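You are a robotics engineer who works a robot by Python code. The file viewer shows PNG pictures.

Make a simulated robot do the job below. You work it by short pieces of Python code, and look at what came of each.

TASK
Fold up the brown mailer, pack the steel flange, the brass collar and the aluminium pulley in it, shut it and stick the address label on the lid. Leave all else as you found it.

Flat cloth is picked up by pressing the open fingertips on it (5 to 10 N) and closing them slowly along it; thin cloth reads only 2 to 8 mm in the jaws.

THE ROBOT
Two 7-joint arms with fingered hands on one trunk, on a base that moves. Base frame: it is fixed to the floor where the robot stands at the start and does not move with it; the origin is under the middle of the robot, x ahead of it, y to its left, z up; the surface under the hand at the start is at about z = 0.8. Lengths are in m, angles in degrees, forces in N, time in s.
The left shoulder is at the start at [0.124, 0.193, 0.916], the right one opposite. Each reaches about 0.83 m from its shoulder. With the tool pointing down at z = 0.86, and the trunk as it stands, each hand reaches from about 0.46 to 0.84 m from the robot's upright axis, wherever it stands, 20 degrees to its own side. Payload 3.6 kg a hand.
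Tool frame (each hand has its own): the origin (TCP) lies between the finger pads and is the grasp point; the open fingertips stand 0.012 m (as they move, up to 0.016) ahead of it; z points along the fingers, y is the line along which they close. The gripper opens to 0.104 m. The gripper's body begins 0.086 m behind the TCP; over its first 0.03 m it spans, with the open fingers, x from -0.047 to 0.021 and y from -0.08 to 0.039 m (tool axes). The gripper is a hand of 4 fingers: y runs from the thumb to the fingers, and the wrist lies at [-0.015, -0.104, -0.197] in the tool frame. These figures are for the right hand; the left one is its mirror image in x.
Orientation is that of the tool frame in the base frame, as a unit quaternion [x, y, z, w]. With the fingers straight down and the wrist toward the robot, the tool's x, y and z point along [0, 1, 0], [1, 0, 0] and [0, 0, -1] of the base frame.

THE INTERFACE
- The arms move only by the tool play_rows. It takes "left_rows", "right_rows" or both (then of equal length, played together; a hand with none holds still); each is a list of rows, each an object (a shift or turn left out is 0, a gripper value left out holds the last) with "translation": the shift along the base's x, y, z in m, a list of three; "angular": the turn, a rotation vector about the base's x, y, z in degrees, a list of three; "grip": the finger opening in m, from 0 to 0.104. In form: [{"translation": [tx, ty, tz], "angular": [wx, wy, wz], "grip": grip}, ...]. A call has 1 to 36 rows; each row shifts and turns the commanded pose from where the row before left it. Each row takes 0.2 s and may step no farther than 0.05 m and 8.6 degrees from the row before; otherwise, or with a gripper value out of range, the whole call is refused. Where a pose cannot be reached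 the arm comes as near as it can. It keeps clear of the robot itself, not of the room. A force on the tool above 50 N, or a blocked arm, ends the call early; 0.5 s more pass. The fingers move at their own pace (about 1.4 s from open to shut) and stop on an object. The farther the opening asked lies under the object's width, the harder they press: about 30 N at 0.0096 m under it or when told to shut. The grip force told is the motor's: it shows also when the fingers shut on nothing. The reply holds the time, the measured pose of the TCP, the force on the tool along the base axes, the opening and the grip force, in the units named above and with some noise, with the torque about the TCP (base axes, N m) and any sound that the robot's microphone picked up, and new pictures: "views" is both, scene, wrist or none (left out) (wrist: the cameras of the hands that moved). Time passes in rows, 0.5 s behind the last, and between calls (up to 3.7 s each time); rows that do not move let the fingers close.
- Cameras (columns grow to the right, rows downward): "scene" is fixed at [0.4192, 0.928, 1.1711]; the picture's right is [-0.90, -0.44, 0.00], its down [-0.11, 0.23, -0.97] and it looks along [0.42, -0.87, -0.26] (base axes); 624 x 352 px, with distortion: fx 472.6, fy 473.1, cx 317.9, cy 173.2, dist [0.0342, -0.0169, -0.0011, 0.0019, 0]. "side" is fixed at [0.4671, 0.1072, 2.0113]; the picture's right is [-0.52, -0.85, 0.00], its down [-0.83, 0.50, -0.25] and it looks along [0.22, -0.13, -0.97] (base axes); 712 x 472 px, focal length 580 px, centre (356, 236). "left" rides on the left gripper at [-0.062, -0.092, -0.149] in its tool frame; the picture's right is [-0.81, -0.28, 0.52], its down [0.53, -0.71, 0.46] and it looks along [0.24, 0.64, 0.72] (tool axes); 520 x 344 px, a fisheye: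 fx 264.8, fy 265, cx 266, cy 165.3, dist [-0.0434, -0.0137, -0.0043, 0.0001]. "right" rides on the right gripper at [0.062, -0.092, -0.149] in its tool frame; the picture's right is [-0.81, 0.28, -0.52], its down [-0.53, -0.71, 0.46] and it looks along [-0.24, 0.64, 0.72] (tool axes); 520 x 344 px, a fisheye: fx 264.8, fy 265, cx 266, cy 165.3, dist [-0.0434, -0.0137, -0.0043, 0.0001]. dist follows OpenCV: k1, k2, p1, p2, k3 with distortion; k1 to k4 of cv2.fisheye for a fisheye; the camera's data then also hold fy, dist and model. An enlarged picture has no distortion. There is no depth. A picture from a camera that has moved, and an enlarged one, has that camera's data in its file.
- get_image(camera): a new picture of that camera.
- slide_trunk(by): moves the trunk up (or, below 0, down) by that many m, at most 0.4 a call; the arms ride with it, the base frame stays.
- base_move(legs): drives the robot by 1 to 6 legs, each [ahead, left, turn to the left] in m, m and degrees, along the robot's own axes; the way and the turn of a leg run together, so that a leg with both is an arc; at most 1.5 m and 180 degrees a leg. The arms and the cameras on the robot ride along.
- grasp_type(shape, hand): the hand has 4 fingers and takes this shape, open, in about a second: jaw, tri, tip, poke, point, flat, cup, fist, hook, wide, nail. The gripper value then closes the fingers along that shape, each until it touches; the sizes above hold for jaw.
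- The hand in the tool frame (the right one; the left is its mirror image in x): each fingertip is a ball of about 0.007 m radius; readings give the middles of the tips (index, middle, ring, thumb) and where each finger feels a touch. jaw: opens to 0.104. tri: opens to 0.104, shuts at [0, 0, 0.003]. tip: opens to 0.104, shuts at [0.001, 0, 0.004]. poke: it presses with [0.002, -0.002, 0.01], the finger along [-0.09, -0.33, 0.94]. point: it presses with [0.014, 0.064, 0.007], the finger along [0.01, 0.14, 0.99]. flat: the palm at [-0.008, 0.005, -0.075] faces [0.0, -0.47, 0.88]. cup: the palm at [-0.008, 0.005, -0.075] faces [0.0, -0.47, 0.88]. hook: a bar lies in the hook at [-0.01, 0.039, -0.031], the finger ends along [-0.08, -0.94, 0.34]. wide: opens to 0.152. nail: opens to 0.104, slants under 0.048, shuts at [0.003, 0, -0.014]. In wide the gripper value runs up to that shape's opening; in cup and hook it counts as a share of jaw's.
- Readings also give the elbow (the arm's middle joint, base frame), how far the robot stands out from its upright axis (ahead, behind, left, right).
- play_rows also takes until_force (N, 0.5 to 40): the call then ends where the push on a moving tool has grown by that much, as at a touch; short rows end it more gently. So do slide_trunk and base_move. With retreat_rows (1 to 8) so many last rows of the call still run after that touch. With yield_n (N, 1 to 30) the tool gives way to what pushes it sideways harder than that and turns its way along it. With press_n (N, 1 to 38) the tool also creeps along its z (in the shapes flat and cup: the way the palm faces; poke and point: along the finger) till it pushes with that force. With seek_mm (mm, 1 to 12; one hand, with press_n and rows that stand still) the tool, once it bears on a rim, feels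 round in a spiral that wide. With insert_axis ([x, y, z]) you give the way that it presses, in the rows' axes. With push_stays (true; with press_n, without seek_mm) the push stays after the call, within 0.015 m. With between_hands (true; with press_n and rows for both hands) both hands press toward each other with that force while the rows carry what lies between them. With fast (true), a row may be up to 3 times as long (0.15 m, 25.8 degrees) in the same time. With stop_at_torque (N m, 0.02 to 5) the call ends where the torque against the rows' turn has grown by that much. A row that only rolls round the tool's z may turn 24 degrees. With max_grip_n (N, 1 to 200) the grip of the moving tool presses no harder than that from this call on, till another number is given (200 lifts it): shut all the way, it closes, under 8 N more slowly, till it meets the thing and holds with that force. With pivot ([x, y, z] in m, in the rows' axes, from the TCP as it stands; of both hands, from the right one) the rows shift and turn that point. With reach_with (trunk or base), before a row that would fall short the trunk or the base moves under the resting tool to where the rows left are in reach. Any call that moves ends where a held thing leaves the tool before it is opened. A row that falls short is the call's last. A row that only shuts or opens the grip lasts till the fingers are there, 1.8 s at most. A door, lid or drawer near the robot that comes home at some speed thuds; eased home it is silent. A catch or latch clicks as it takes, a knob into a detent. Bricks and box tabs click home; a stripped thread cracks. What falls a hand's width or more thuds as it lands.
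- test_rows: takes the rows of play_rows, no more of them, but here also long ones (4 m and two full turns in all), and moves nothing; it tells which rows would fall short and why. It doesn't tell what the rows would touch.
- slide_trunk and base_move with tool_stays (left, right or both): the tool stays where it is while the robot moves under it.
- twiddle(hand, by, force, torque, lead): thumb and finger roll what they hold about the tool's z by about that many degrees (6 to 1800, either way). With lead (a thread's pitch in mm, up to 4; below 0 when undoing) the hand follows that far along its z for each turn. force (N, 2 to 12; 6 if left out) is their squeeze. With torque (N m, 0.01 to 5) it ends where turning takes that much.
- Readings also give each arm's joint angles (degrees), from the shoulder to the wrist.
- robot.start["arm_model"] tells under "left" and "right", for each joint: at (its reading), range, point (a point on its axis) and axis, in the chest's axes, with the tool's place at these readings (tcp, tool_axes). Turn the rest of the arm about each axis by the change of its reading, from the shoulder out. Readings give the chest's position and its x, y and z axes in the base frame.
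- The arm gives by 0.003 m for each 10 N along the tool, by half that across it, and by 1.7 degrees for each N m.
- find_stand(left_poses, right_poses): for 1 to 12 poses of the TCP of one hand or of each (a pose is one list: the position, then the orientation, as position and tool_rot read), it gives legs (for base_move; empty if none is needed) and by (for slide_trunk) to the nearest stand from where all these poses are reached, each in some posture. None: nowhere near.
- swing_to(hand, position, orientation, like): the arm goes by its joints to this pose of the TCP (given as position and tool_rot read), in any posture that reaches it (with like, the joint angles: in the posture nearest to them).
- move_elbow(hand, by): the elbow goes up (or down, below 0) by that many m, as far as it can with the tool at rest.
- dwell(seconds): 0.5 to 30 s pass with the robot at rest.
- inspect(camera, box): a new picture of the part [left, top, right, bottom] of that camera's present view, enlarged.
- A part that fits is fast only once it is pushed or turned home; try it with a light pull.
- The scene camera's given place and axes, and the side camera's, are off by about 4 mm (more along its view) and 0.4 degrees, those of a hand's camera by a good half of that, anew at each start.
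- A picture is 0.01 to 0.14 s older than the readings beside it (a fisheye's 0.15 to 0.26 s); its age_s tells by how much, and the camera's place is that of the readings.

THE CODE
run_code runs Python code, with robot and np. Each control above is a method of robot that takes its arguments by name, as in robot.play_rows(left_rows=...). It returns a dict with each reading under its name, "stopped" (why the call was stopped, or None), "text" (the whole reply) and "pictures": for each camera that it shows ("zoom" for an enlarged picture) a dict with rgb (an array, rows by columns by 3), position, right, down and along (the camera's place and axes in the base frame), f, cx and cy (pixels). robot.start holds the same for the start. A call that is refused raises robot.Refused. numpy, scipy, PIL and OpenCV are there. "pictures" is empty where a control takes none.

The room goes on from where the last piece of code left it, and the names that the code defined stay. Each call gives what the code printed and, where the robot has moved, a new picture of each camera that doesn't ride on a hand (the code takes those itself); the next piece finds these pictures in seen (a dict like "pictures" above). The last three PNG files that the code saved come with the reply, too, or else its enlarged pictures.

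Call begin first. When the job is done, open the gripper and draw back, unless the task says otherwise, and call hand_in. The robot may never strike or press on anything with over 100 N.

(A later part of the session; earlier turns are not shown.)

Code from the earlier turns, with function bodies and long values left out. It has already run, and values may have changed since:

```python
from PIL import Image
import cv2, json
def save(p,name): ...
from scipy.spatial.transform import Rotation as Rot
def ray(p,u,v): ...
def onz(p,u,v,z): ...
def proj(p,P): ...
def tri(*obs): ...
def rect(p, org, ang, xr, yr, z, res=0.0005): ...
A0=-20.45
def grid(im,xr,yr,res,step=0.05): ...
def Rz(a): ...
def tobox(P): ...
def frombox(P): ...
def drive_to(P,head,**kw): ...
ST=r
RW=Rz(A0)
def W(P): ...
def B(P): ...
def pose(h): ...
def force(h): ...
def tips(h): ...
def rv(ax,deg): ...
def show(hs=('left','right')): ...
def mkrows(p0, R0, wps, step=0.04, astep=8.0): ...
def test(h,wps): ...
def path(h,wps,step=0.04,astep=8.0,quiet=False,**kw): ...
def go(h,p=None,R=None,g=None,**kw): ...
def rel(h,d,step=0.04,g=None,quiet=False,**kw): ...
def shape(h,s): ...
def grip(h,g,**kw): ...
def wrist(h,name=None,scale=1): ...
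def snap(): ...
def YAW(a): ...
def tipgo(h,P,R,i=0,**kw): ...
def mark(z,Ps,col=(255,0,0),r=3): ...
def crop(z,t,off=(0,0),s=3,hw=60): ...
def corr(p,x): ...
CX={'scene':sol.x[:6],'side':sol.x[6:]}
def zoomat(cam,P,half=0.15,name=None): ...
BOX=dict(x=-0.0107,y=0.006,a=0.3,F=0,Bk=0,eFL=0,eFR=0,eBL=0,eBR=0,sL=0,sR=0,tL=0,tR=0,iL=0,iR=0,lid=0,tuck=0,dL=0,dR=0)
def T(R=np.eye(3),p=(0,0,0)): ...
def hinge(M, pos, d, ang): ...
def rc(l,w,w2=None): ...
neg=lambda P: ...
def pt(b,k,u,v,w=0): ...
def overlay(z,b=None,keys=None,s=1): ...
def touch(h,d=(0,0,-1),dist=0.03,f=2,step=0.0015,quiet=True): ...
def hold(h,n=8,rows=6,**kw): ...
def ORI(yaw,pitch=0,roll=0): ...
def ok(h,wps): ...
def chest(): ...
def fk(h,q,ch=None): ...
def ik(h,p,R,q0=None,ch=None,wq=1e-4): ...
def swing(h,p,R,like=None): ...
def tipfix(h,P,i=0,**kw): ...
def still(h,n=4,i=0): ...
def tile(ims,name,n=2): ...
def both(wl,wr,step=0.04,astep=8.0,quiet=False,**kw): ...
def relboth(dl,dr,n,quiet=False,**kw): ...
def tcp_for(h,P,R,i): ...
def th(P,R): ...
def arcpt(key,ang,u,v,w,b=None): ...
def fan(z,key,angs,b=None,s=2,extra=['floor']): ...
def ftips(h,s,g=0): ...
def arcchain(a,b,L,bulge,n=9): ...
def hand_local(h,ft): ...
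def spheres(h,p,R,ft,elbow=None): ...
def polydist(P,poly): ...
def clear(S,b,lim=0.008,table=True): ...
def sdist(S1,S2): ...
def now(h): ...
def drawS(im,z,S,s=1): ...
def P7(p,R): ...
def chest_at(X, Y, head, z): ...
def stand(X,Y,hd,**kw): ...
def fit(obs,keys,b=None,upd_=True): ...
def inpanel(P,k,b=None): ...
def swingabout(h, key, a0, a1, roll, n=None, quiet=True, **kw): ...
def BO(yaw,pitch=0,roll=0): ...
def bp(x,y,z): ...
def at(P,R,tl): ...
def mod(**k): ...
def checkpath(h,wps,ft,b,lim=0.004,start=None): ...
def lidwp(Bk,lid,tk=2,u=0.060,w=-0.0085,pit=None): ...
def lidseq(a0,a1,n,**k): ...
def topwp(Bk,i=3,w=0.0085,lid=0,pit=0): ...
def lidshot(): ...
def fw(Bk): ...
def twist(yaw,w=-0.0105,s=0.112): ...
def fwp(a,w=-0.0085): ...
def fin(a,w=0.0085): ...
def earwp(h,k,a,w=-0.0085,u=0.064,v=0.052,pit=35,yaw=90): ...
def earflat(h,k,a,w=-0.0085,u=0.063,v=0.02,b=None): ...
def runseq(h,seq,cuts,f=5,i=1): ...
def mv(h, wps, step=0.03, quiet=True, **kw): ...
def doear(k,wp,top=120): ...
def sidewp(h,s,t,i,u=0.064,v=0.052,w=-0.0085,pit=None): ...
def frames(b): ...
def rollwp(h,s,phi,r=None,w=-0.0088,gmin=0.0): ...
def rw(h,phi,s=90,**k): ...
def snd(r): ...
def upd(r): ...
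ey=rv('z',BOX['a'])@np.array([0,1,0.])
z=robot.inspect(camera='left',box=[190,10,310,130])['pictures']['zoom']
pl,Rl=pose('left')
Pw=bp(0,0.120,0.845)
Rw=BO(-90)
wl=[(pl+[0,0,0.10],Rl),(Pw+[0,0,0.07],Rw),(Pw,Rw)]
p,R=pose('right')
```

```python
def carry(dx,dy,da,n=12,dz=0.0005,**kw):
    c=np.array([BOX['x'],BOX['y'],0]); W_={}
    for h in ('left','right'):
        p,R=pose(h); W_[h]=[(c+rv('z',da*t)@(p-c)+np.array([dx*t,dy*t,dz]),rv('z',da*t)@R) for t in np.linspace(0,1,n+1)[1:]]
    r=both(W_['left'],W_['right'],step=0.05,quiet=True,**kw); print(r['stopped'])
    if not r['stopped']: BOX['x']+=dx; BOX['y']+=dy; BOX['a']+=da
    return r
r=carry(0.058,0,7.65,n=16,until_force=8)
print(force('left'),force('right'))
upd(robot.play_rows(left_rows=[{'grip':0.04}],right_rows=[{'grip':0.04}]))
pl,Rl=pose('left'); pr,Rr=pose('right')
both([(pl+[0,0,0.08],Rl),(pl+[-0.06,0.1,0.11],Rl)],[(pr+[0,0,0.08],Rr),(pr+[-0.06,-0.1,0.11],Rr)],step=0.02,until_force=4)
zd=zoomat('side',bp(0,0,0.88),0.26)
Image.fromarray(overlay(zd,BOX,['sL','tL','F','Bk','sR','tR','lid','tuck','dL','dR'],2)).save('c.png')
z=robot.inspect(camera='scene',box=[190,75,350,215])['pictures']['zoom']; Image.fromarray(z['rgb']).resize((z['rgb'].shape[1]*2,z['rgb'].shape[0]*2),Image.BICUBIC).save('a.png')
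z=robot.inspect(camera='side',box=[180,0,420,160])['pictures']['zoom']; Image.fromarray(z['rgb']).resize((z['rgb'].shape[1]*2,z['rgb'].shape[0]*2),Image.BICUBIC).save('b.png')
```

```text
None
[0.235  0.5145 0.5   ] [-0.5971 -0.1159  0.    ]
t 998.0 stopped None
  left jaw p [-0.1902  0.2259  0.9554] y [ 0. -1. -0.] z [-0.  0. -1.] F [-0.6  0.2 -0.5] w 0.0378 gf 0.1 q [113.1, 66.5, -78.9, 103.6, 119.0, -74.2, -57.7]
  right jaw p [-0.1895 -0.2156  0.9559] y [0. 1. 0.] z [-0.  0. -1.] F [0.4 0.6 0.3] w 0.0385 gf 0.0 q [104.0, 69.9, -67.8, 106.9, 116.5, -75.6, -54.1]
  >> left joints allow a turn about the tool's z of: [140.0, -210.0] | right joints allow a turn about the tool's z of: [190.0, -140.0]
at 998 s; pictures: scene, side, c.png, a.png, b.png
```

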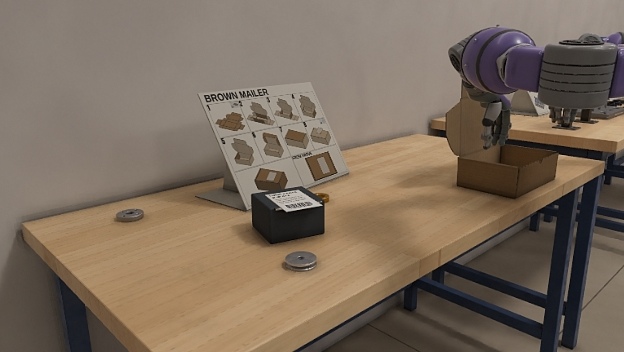

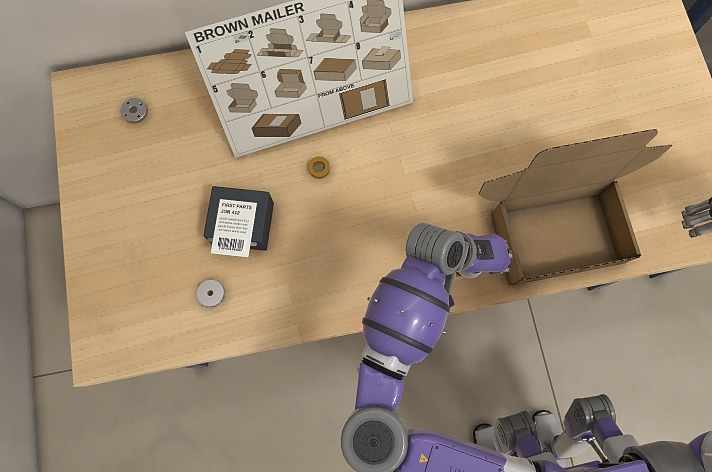

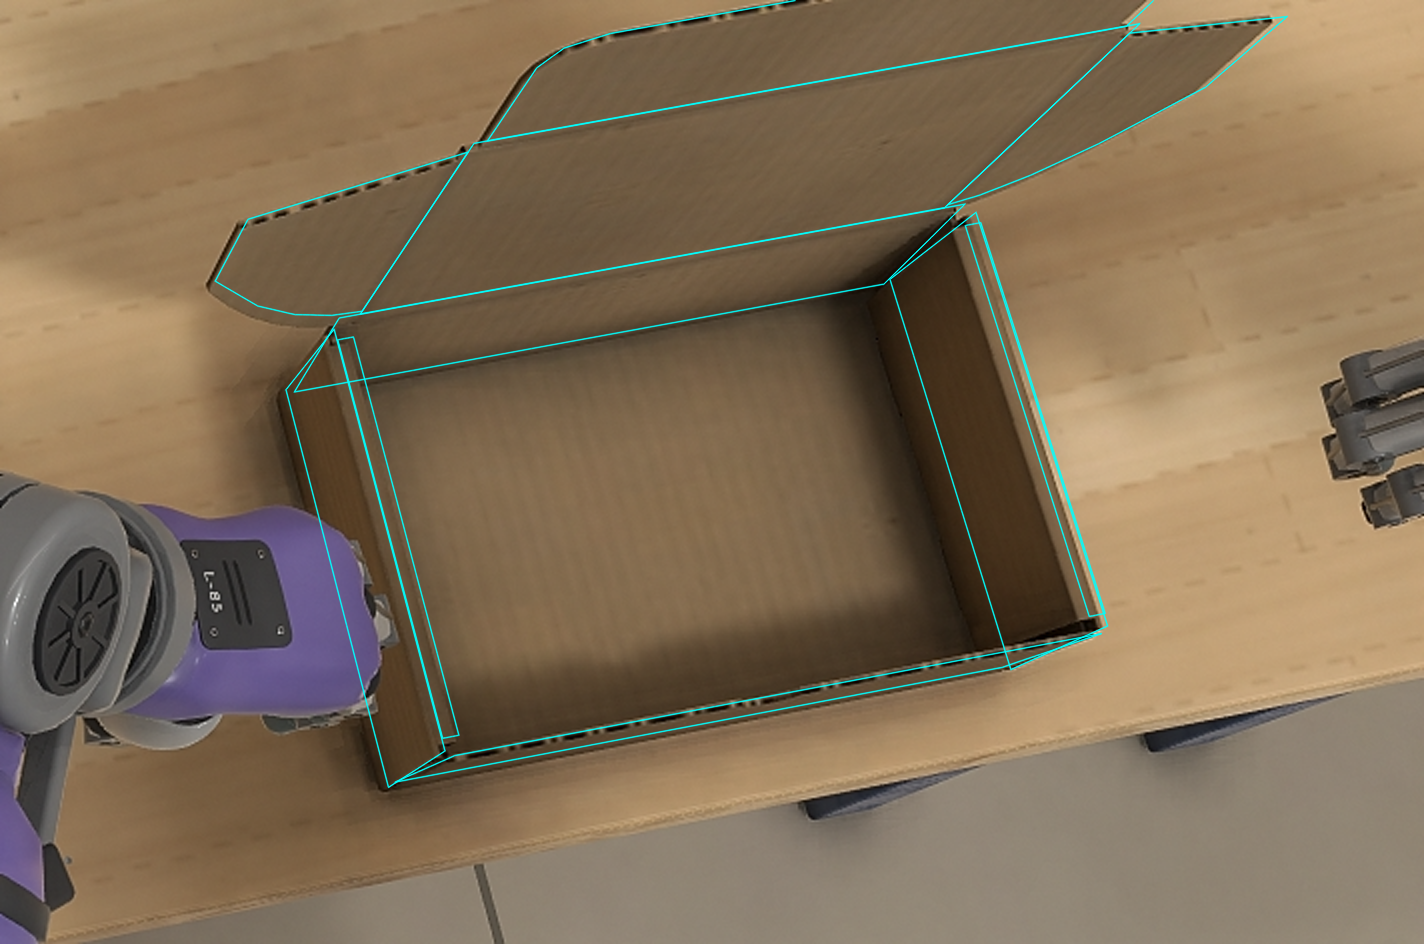

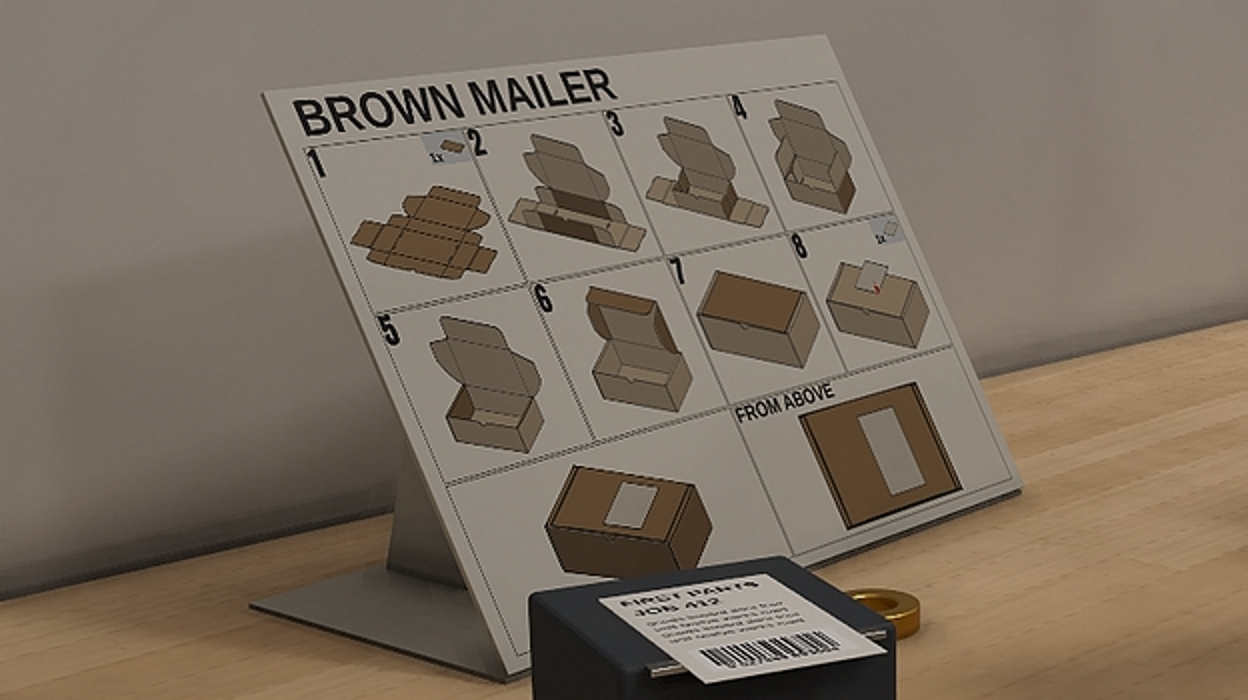

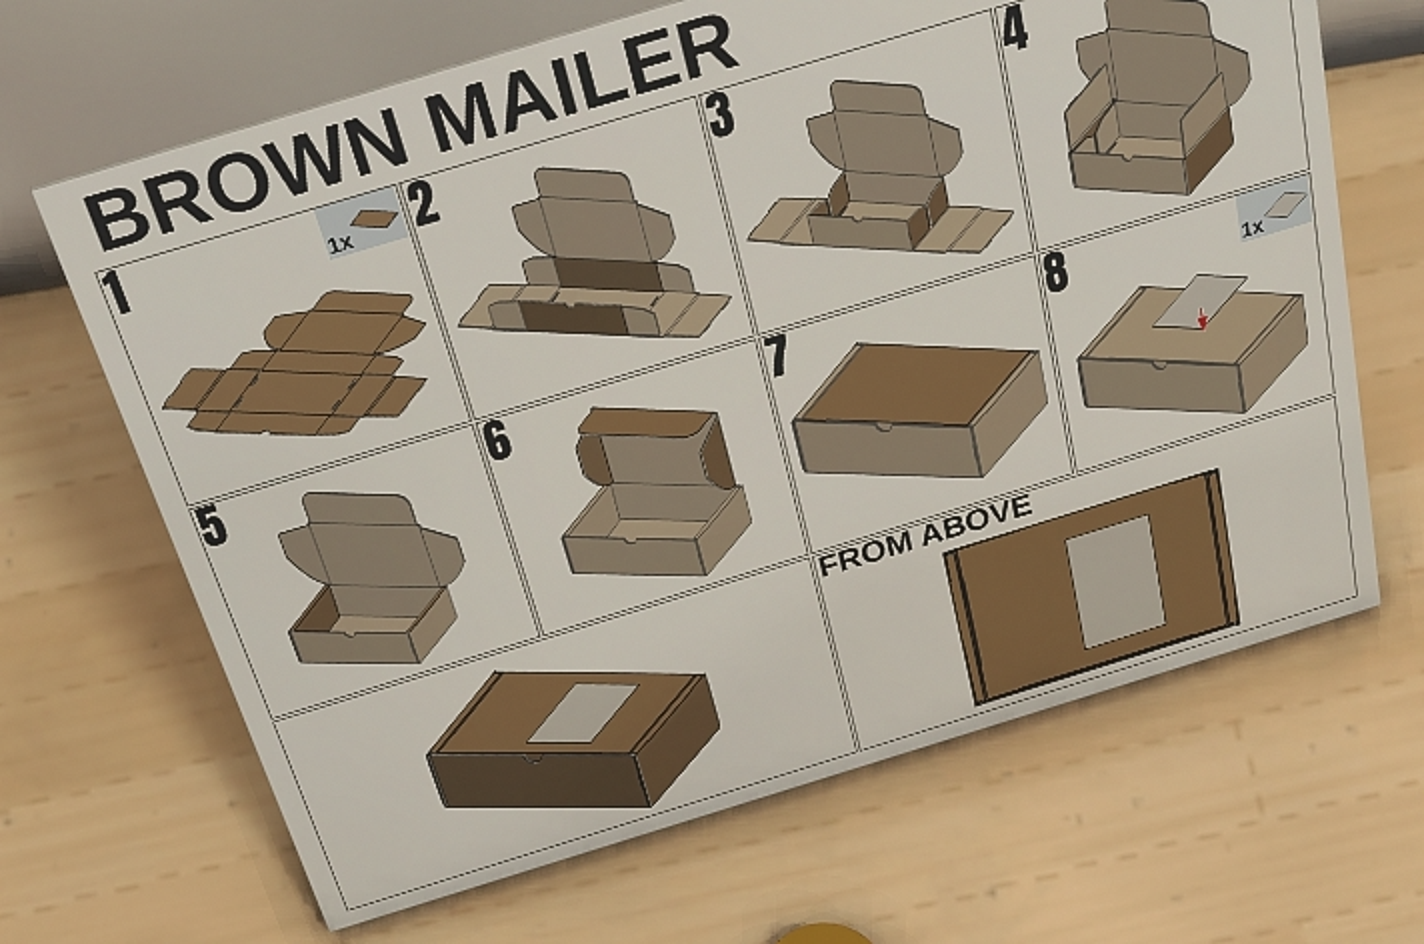

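```python
BOX.update(x=-0.1315,y=0.0055)
PP={'flange':(0.344,0.869,0.805),'collar':(0.126,0.478,0.805),'pulley':(-0.108,0.749,0.805)}
Z={}
for k,P in PP.items():
    for c in ('side','scene'): Z[k,c]=zoomat(c,np.array(P),0.10 if c=='side' else 0.1)
def crop(z,P,half=130):
    uv=proj(z,B(np.array(P)))[0]; x0=int(max(0,uv[0]-half)); y0=int(max(0,uv[1]-half)); return x0,y0
ims=[]
for c in ('side','scene'):
    row=[]
    for k,P in PP.items():
        z=Z[k,c]; x0,y0=crop(z,P); im=np.zeros((260,260,3),np.uint8); a=z['rgb'][y0:y0+260,x0:x0+260]; im[:a.shape[0],:a.shape[1]]=a
        row.append(cv2.resize(im,None,fx=2,fy=2,interpolation=cv2.INTER_CUBIC)); z['off']=(x0,y0); print(k,c,x0,y0,z['f'])
    ims.append(np.hstack(row))
Image.fromarray(np.vstack(ims)).save('a.png')
```

```text
flange side 232 108 4696.6
collar side 231 110 4491.6
pulley side 227 110 4305.2
flange scene 183 51 3320.3
collar scene 187 49 3680.6
pulley scene 186 47 2588.6
at 998 s; pictures: a.png
```

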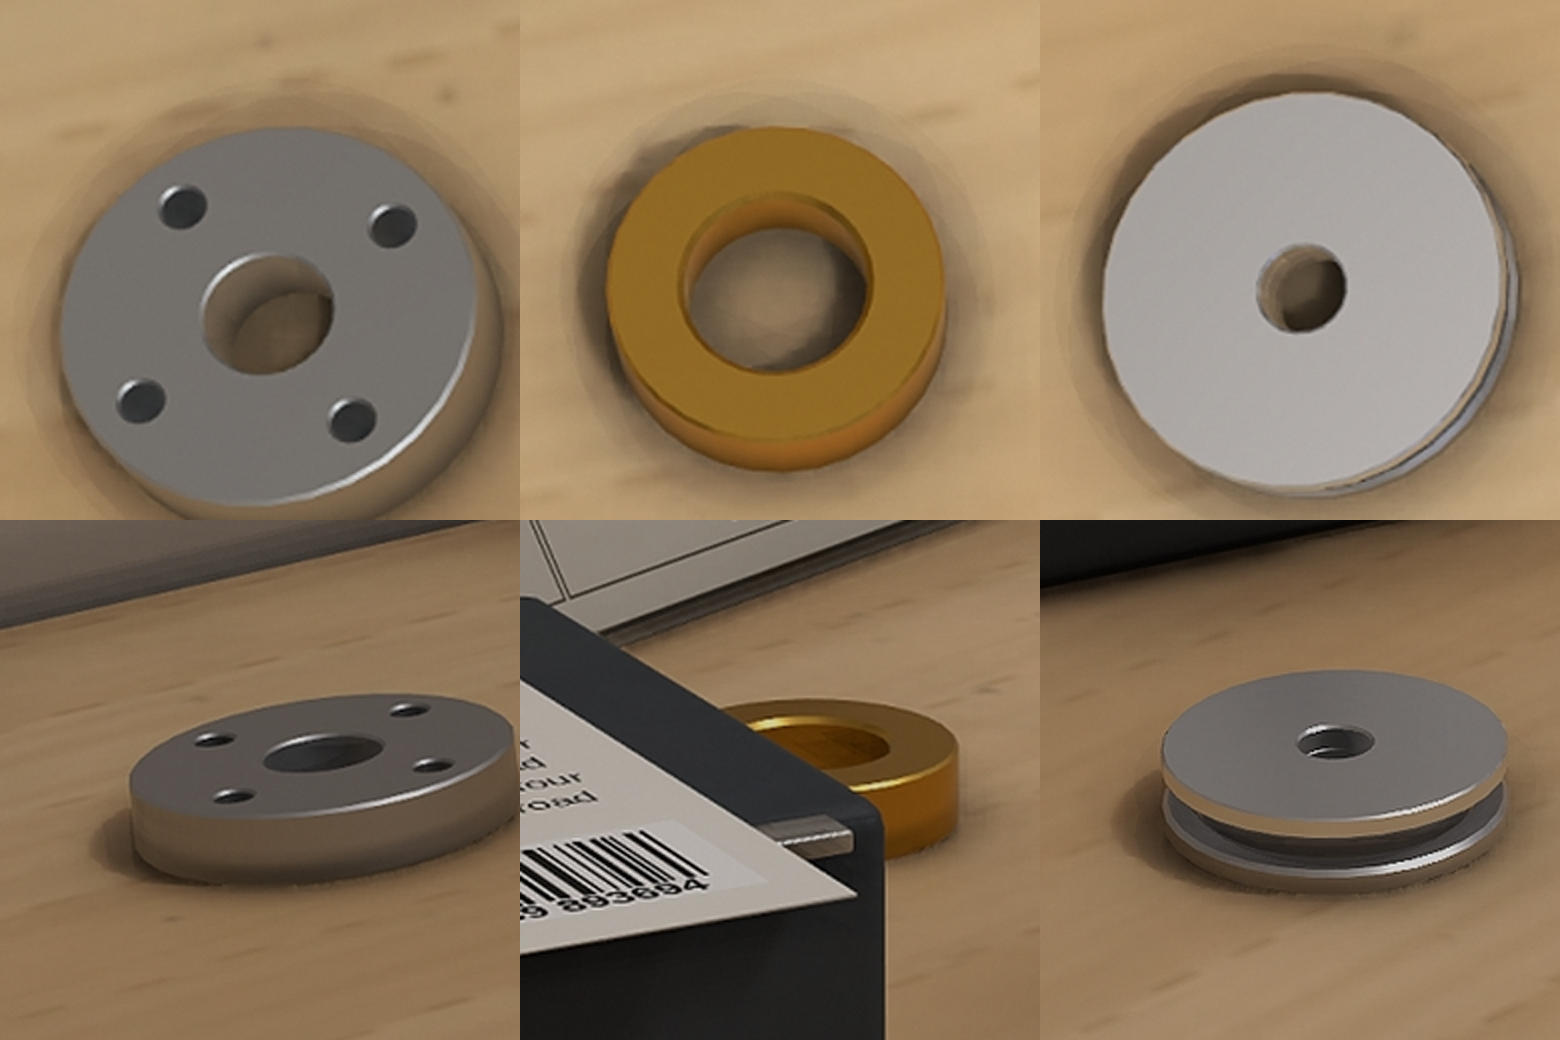

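```python
def cuv(k,c,u,v):
    z=Z[k,c]; i=list(PP).index(k); j=0 if c=='side' else 1
    return z,(u-520*i+0.5)/2-0.5+z['off'][0],(v-520*j+0.5)/2-0.5+z['off'][1]
for k,a,b_,rad in [('flange',(268,313),(323,753),207),('collar',(776,283),(817,744),168),('pulley',(1302,287),(1335,742),201)]:
    X,e=tri(cuv(k,'side',*a),cuv(k,'scene',*b_)); z=Z[k,'side']
    d=(X-z['position'])@z['along']
    print(k,W(X).round(4),np.round(e,4),'dia',round(rad/z['f']*d,4), W(onz(*cuv(k,'side',*a),0.812)).round(4), W(onz(*cuv(k,'scene',*b_),0.812)).round(4))
zL=zoomat('side',np.array([0.02,0.67,0.86]),0.13); Image.fromarray(cv2.resize(zL['rgb'],None,fx=2,fy=2,interpolation=cv2.INTER_CUBIC)).save('a.png')
zL2=zoomat('scene',np.array([0.02,0.67,0.85]),0.13); Image.fromarray(cv2.resize(zL2['rgb'],None,fx=2,fy=2,interpolation=cv2.INTER_CUBIC)).save('b.png')
wrist('left','c.png',2)
```

```text
flange [0.3306 0.865  0.8127] [0.0014 0.0014] dia 0.0575 [0.332  0.8665 0.812 ] [0.3301 0.8639 0.812 ]
collar [0.1186 0.4787 0.8135] [0.0011 0.0011] dia 0.0475 [0.1201 0.4793 0.812 ] [0.1207 0.4753 0.812 ]
pulley [-0.1136  0.7472  0.8132] [0.0005 0.0005] dia 0.0561 [-0.1129  0.7478  0.812 ] [-0.1122  0.7453  0.812 ]
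at 998 s; pictures: a.png, b.png, c.png
```

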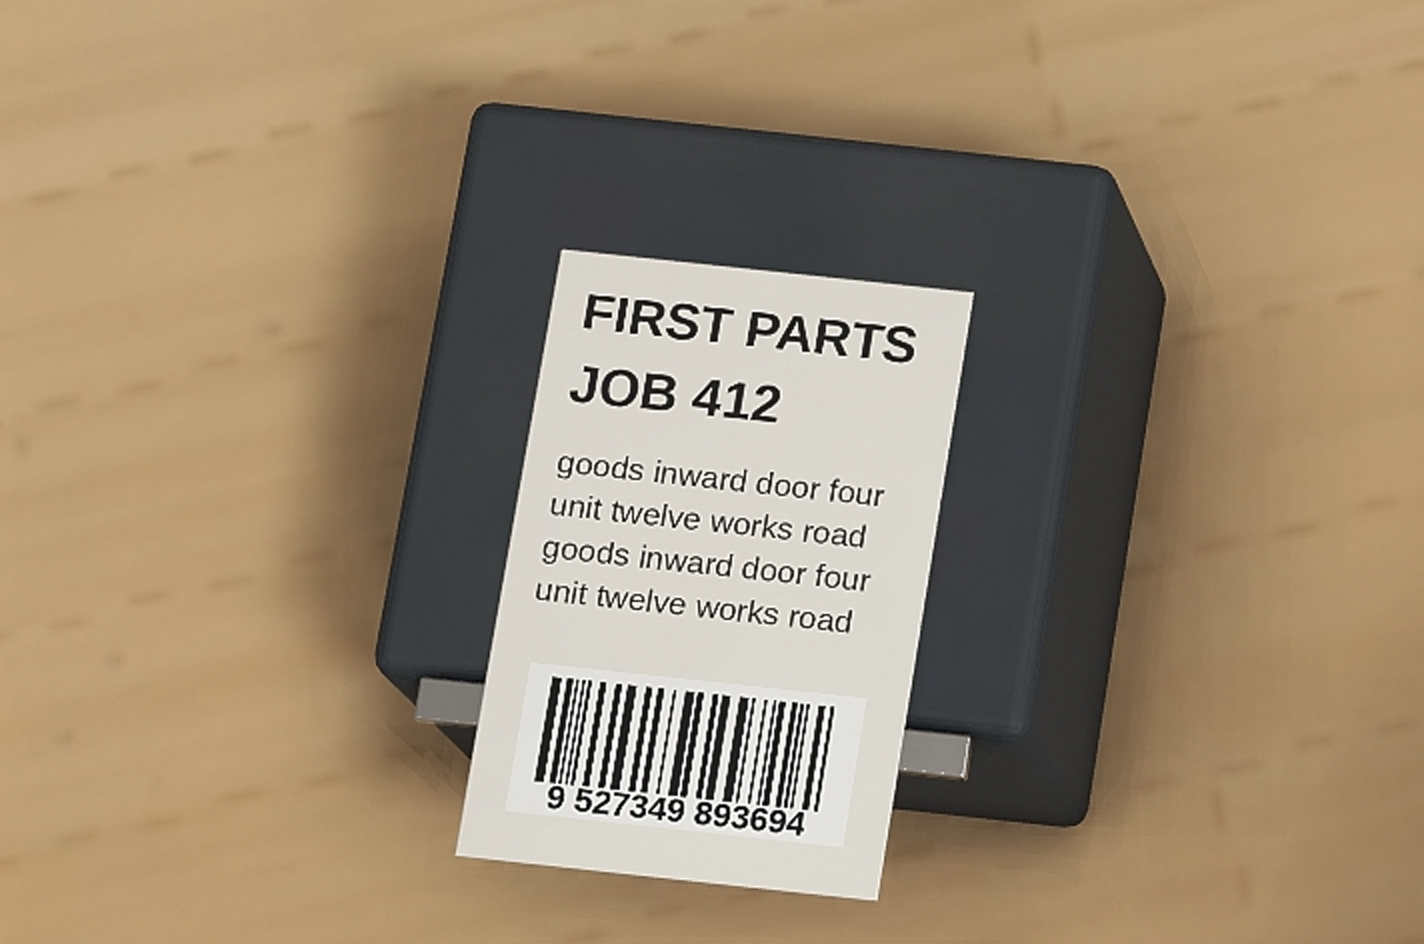

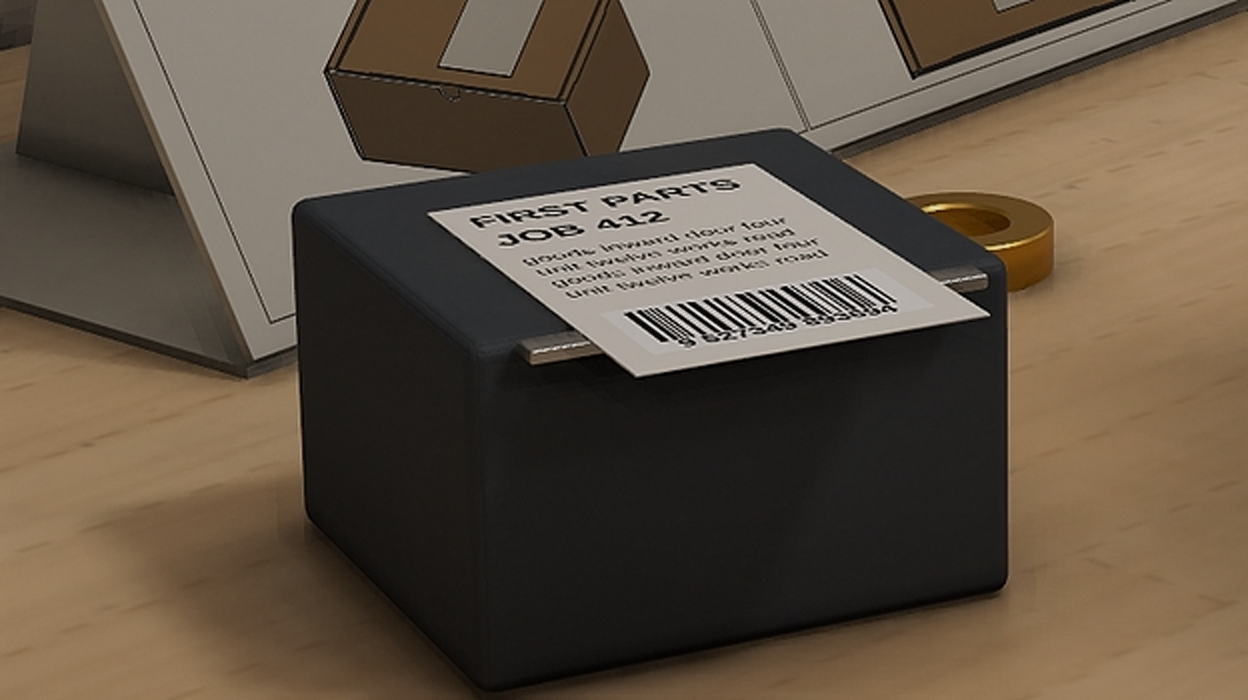

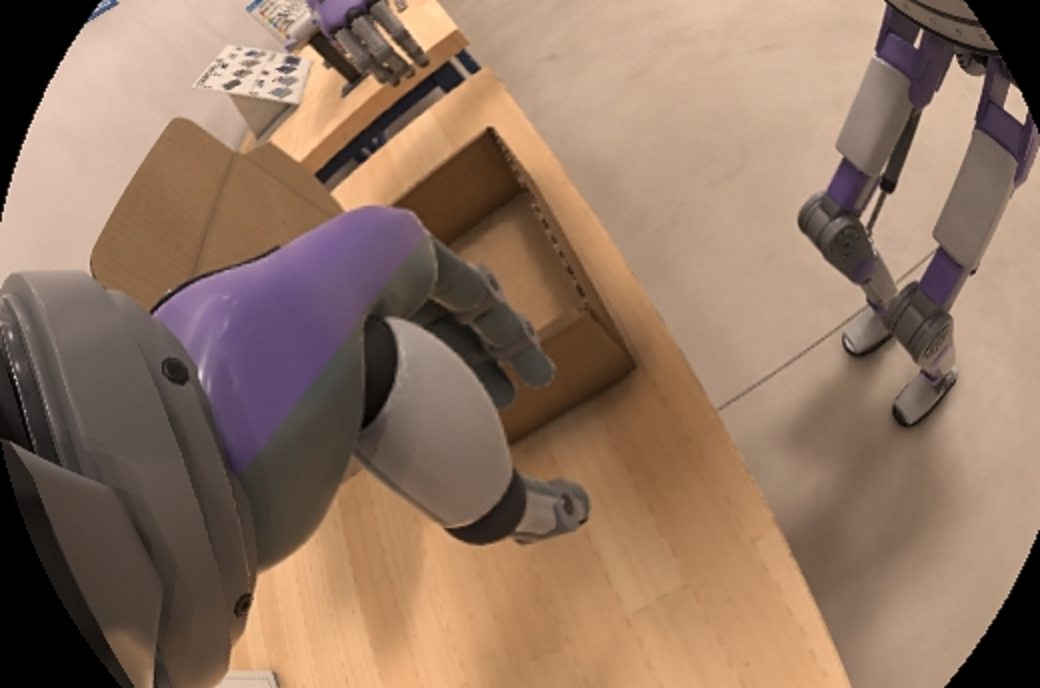

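```python
PART={'flange':np.array([0.331,0.865,0.812]),'collar':np.array([0.119,0.478,0.8135]),'pulley':np.array([-0.1132,0.747,0.8133])}
h2=lambda u,v:((u+0.5)/2-0.5,(v+0.5)/2-0.5)
LAB=[]
for a,b_ in [((561,249),(427,212)),((974,292),(754,164)),((877,900),(991,316)),((456,855),(637,377))]:
    X,e=tri((zL,*h2(*a)),(zL2,*h2(*b_))); LAB.append(W(X)); print(W(X).round(4),np.round(e,4))
LAB=np.array(LAB); print([round(float(np.linalg.norm(LAB[i]-LAB[(i+1)%4])),4) for i in range(4)])
for a,b_ in [((416,720),(530,350)),((966,776),(985,275))]:
    X,e=tri((zL,*h2(*a)),(zL2,*h2(*b_))); print('bar',W(X).round(4),np.round(e,4))
for a in [(474,102),(1112,168),(1030,738),(375,668)]: print('blk',W(onz(zL,*h2(*a),LAB[:,2].mean()-0.002)).round(3))
sd=corr(seen['side'],CX['side'])
for uv in [(25,208),(30,330),(35,470)]: print('wall',W(onz(sd,*uv,0.0)).round(3))
for uv,zz in [((187,32),None)]: pass
sc=corr(seen['scene'],CX['scene'])
for a,b_ in [((186,32),(197,86)),((235,157),(246,211)),((413,101),(349,172))]:
    X,e=tri((sd,*a),(sc,*b_)); print('card',W(X).round(3),np.round(e,4))
def P7(p,R): return B(p).tolist()+Rot.from_matrix(RW@R).as_quat().tolist()
def fs(lp=None,rp=None):
    kw={}
    if lp: kw['left_poses']=[P7(*a) for a in lp]
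    if rp: kw['right_poses']=[P7(*a) for a in rp]
    r=robot.find_stand(**kw); print(r['text'][:300])
    legs=r.get('legs')
    if legs is not None:
        x,y,hd=ST['robot x, y, heading']
        for a,l,t in legs:
            m=np.radians(hd+t/2); k=1 if abs(t)<1e-6 else np.sin(np.radians(t/2))/np.radians(t/2)
            x+=k*(a*np.cos(m)-l*np.sin(m)); y+=k*(a*np.sin(m)+l*np.cos(m)); hd+=t
        print('->',W([x,y,0])[:2].round(3),round(hd-A0,1),'by',r.get('by'))
    return r
r=fs([(PART['flange'],YAW(0)),(PART['flange']+[0,0,0.12],YAW(0))])
print(ST['trunk travel left (down, up)'],W(ST['chest position']))
```

```text
[0.0618 0.6896 0.876 ] [0.0008 0.0008]
[0.04   0.617  0.8756] [0.0007 0.0007]
[-0.0687  0.6503  0.8752] [0.0006 0.0006]
[-0.0468  0.7227  0.8752] [0.0007 0.0007]
[0.0758, 0.1137, 0.0756, 0.1136]
bar [-0.0204  0.727   0.875 ] [0.0003 0.0003]
bar [-0.0487  0.6319  0.8744] [0.0001 0.0001]
blk [0.094 0.703 0.873]
blk [0.06  0.589 0.873]
blk [-0.044  0.62   0.873]
blk [-0.009  0.734  0.873]
wall [0.479 1.546 0.   ]
wall [0.035 1.549 0.   ]
wall [-0.42   1.555  0.   ]
card [0.319 0.676 1.079] [0.004 0.004]
card [0.179 0.657 0.803] [0.0009 0.0009]
card [0.238 0.243 0.806] [0.0001 0.0001]
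legs: [[0.375, 0.45, 0.0]]
by: -0.1
-> [-0.276  0.462] 1.8 by -0.1
[-0.372, 0.165] [-0.581  -0.0016  1.1505]
at 998 s; pictures: scene, side
```

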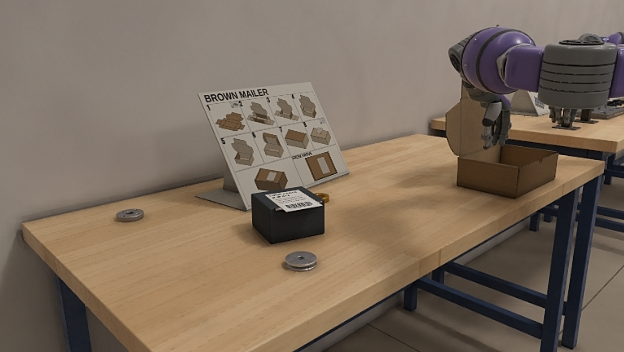

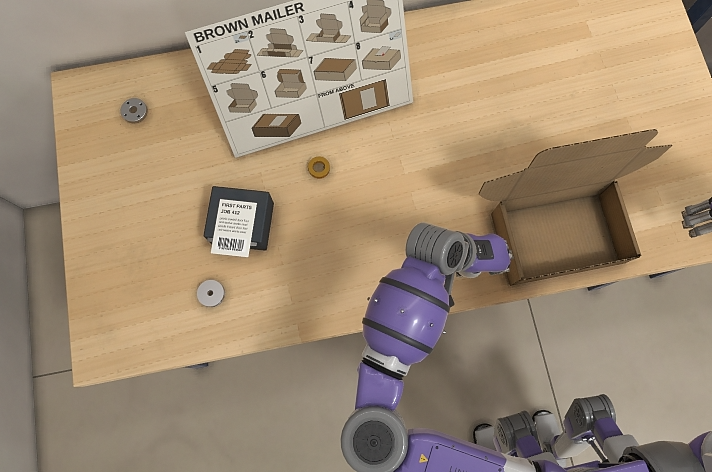

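```python
print('leg',W(onz(sd,197,365,0.0)).round(3))
wl=[(np.array([-0.24,0.22,1.0]),YAW(-45)),(np.array([-0.22,0.21,1.0]),YAW(0))]; wr=[(np.array([-0.24,-0.22,1.0]),YAW(45)),(np.array([-0.24,-0.21,1.0]),YAW(0))]
if ok('left',wl) and ok('right',wr):
    both(wl,wr,step=0.03)
```

```text
leg [-0.187  1.001  0.   ]
every row is in reach
right hand would fall short: row 2 (row 2: joint 4 at its end (1 is at the shoulder); short by 0.005 m and 18.0 degrees; the last pose is in reach with the trunk moved by -0.1 m; with reach_with the robot looks for a place from which the rows are in reach)
at 998 s; pictures: scene, side
```

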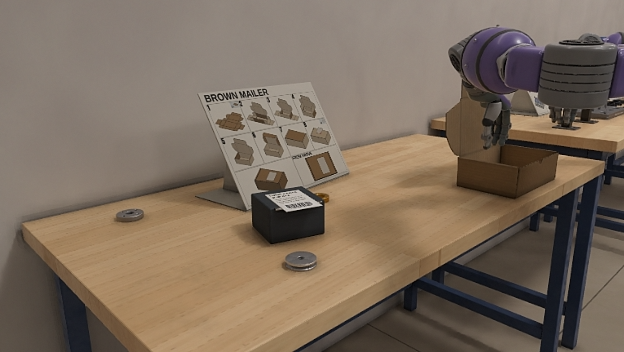

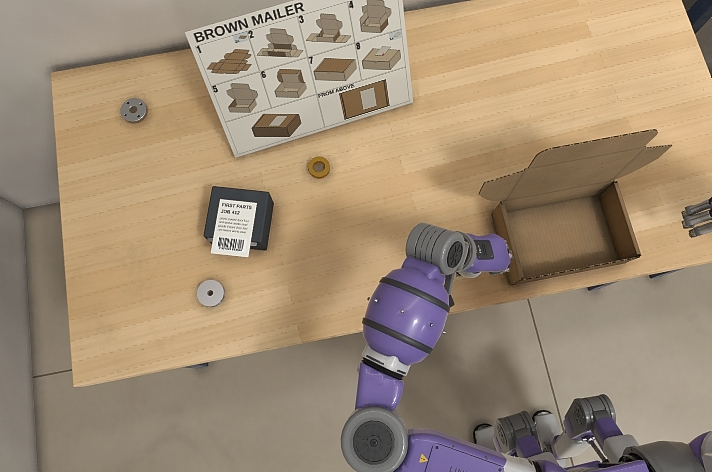

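```python
wl=[(np.array([-0.21,0.23,0.99]),YAW(-45)),(np.array([-0.18,0.22,0.99]),YAW(0))]; wr=[(np.array([-0.24,-0.16,0.99]),YAW(75))]
if ok('left',wl) and ok('right',wr):
    both(wl,wr,step=0.03)
    stand(-0.66,0.70,0); show()
    wrist('left','a.png',2); wrist('right','b.png',2)
```

```text
every row is in reach
every row is in reach
t 1000.9 stopped None
  left jaw p [-0.1804  0.2198  0.9912] y [ 1.  0. -0.] z [-0.  0. -1.] F [ 0.5 -0.6 -0.1] w 0.0378 gf 0.1 q [121.8, 68.7, -80.9, 133.4, 64.5, -80.7, 64.4]
  right jaw p [-0.2395 -0.1626  0.9924] y [0.25 0.97 0.01] z [ 0.  0. -1.] F [-1.  -0.7 -0.6] w 0.0385 gf 0.0 q [108.5, 74.1, -66.6, 127.8, 108.0, -66.5, -21.8]
  >> left joints allow a turn about the tool's z of: [220.0, -110.0] | right joints allow a turn about the tool's z of: [40.0, -180.0]
stand [-0.6603  0.7002] -0.6 None
t 1007.7 stopped None
  left jaw p [-0.1915  0.8999  0.9901] y [ 1.   -0.04 -0.  ] z [-0.  0. -1.] F [-0.4  0.4  0.1] w 0.0378 gf 0.0 q [121.8, 68.7, -80.8, 133.4, 64.6, -80.7, 64.1]
  right jaw p [-0.2667  0.5216  0.9932] y [0.29 0.96 0.01] z [ 0.01  0.   -1.  ] F [-0.4  0.1  0.1] w 0.0385 gf 0.1 q [108.5, 74.2, -66.6, 127.8, 108.0, -66.5, -21.8]
at 1008 s; pictures: scene, side, a.png, b.png
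```

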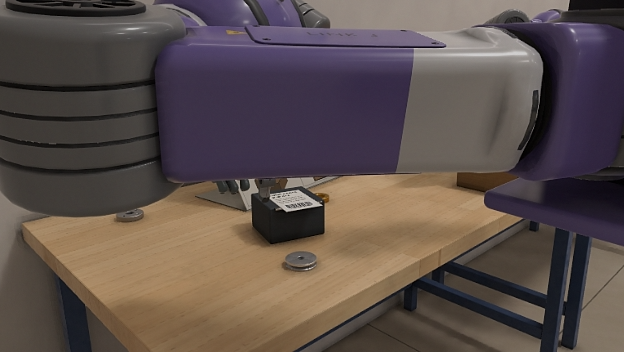

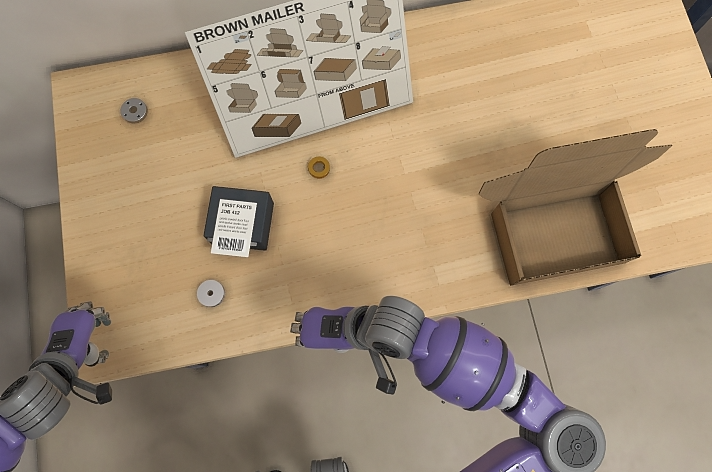

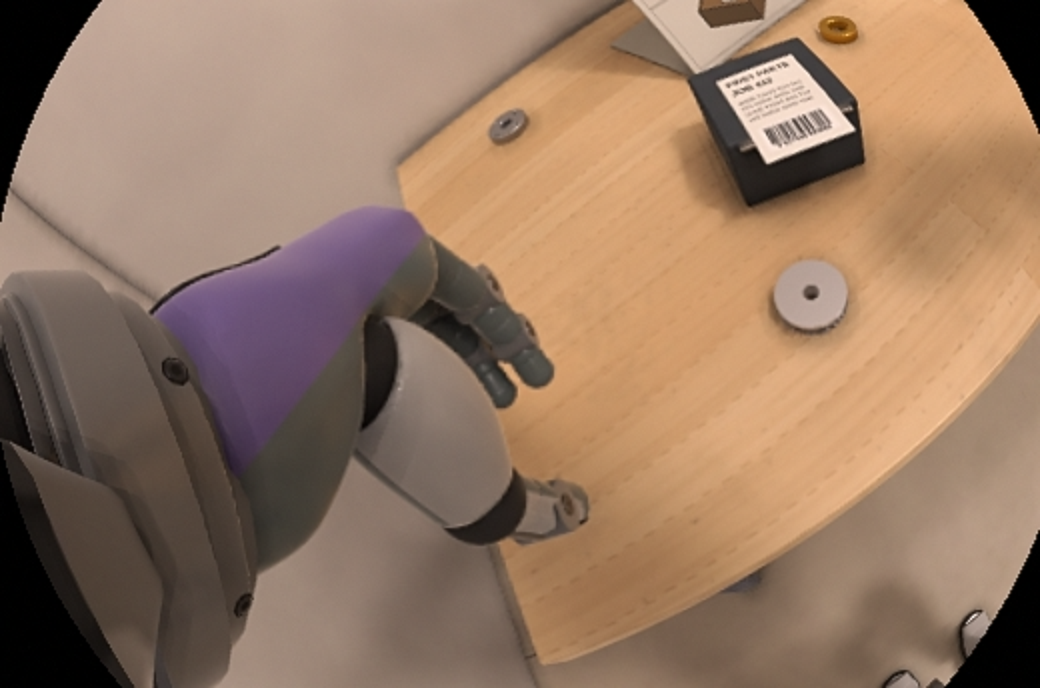

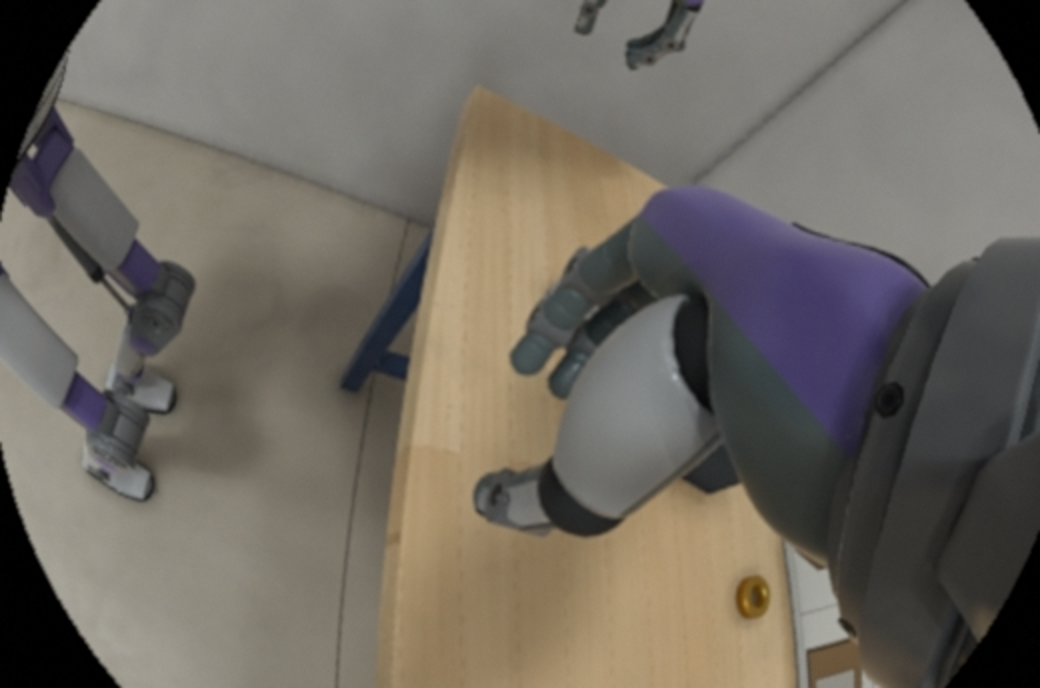

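```python
stand(-0.46,0.72,-18); show()
print(W(ST['chest position']))
F_=PART['flange']
wl=[(np.array([0.12,0.86,0.97]),YAW(0)),(F_+[0,0,0.10],YAW(0)),(F_,YAW(0))]
ok('left',wl)
wrist('left','a.png',2); wrist('right','b.png',2)
```

```text
stand [-0.458  0.712] -18.3 None
t 1010.5 stopped None
  left jaw p [0.0497 0.7684 0.9911] y [ 0.94 -0.34  0.  ] z [ 0.  0. -1.] F [-0.6 -0.1  0.1] w 0.0378 gf 0.1 q [121.8, 68.7, -80.8, 133.4, 64.6, -80.6, 64.1]
  right jaw p [-0.1359  0.43    0.9907] y [0.57 0.82 0.01] z [ 0.01  0.   -1.  ] F [ 0.7 -0.5 -0.1] w 0.0385 gf 0.1 q [108.5, 74.2, -66.6, 127.8, 108.0, -66.5, -21.8]
[-0.4025  0.6973  1.1488]
every row is in reach
at 1010 s; pictures: scene, side, a.png, b.png
```

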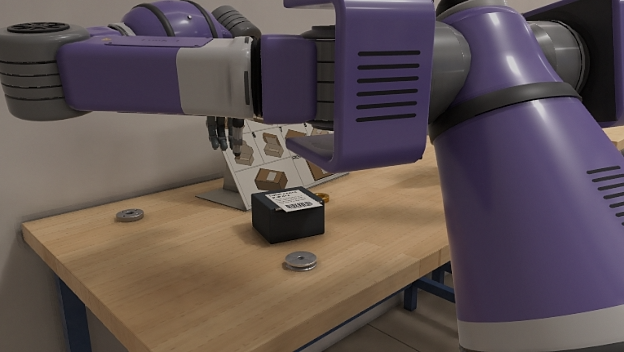

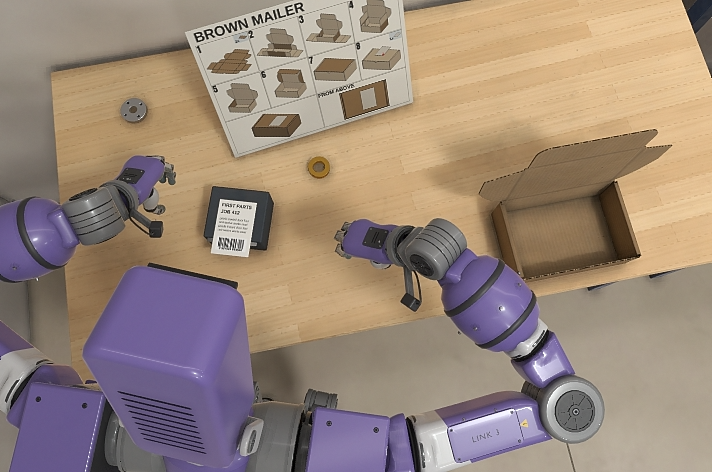

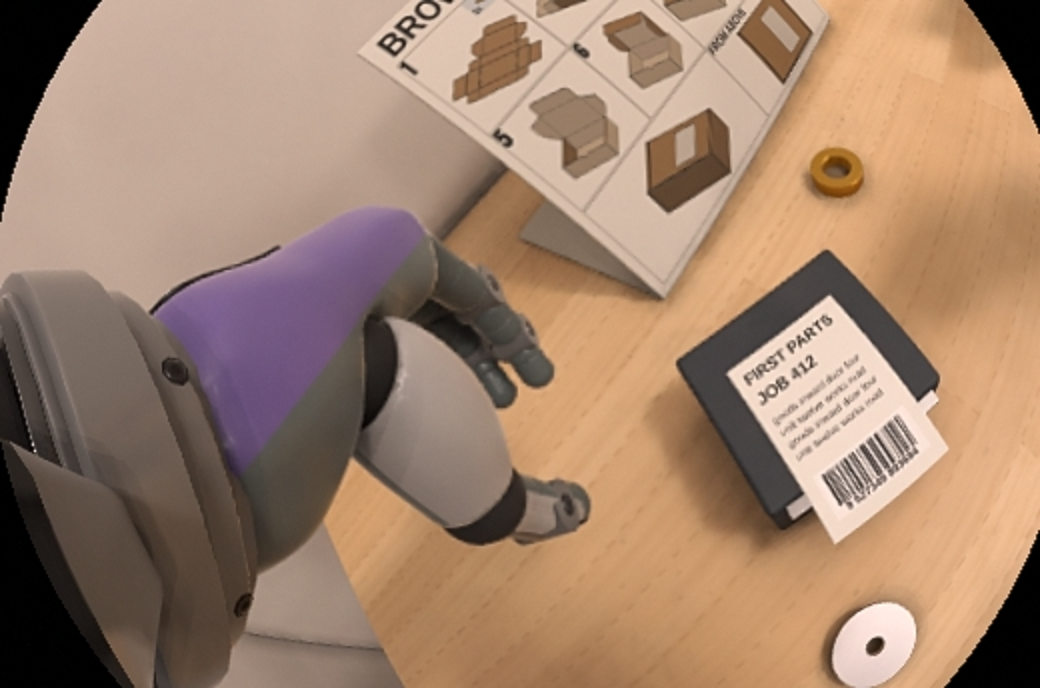

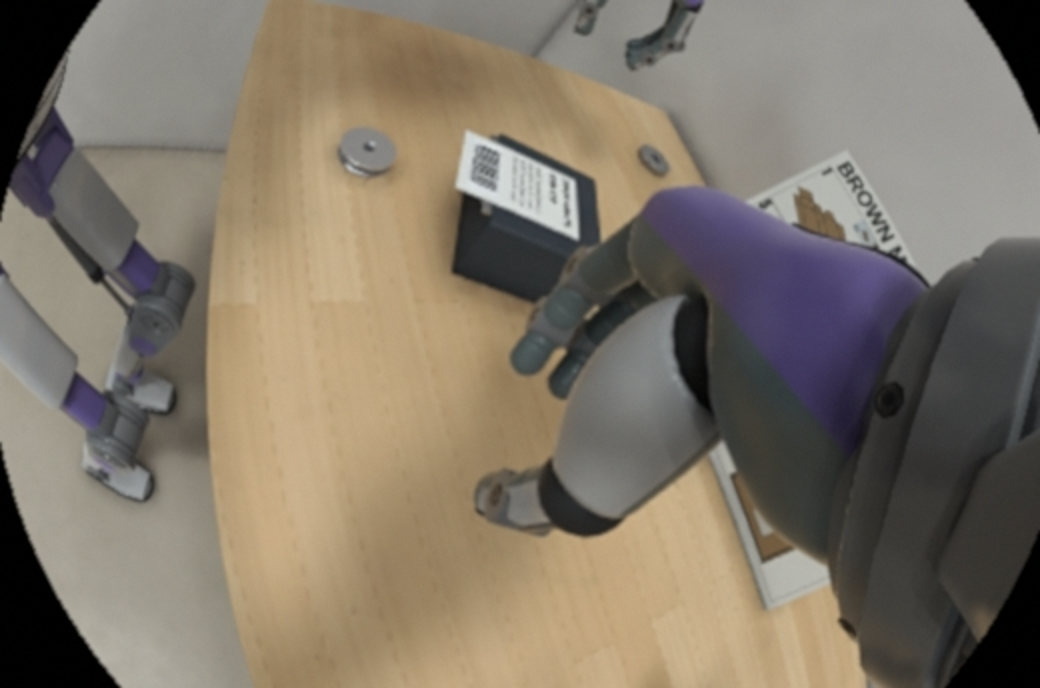

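```python
shape('left','tri'); grip('left',0.085,max_grip_n=25)
r=mv('left',wl[:1]+[(F_+[0,0,0.05],YAW(0))],until_force=4,quiet=False)
def ringov(h,C,rad,name,box=None):
    p=wrist(h); c=proj(p,B(C))[0]; box=box or [int(c[0]-70),int(c[1]-70),int(c[0]+70),int(c[1]+70)]
    z=robot.inspect(camera=h,box=box)['pictures']['zoom']
    im=np.ascontiguousarray(cv2.resize(z['rgb'],None,fx=2,fy=2,interpolation=cv2.INTER_CUBIC))
    P=[B(C+rad*np.array([np.cos(a),np.sin(a),0])) for a in np.linspace(0,2*np.pi,40)]
    uv=(proj(z,P)+0.5)*2-0.5; cv2.polylines(im,[np.round(uv*8).astype(np.int32)],False,(0,255,255),1,cv2.LINE_AA,3)
    for t in list(tips(h))+[C]:
        uv=(proj(z,B(t))[0]+0.5)*2-0.5; cv2.circle(im,(int(uv[0]),int(uv[1])),3,(255,0,0),-1)
    Image.fromarray(im).save(name); return z
zf=ringov('left',F_,0.0287,'a.png'); print(tips('left'))
```

```text
left tri [[-0.0077, 0.055, 0.0035], [0.009, 0.0593, 0.004], [0.0246, -0.0064, -0.0516], [0.0002, -0.0593, 0.0016]]
left w 0.0899 gf 7.0 [[-0.0077, 0.0481, 0.0065], [0.0091, 0.0493, 0.004], [0.0249, -0.0075, -0.0547], [0.0001, -0.0507, 0.0029]]
t 1027.8 stopped None
  left tri p [0.3287 0.8644 0.8613] y [ 1.  0. -0.] z [-0. -0. -1.] F [ 1.1 -0.6  0.2] w 0.0848 gf 0.0 q [108.1, 45.5, -83.3, 56.4, 62.6, -52.6, 37.5]
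  >> left joints allow a turn about the tool's z of: [40.0, -60.0]
[[0.3782 0.8556 0.8566]
 [0.3779 0.8737 0.8571]
 [0.3213 0.8894 0.916 ]
 [0.277  0.8647 0.8582]]
at 1028 s; pictures: scene, side, a.png
```

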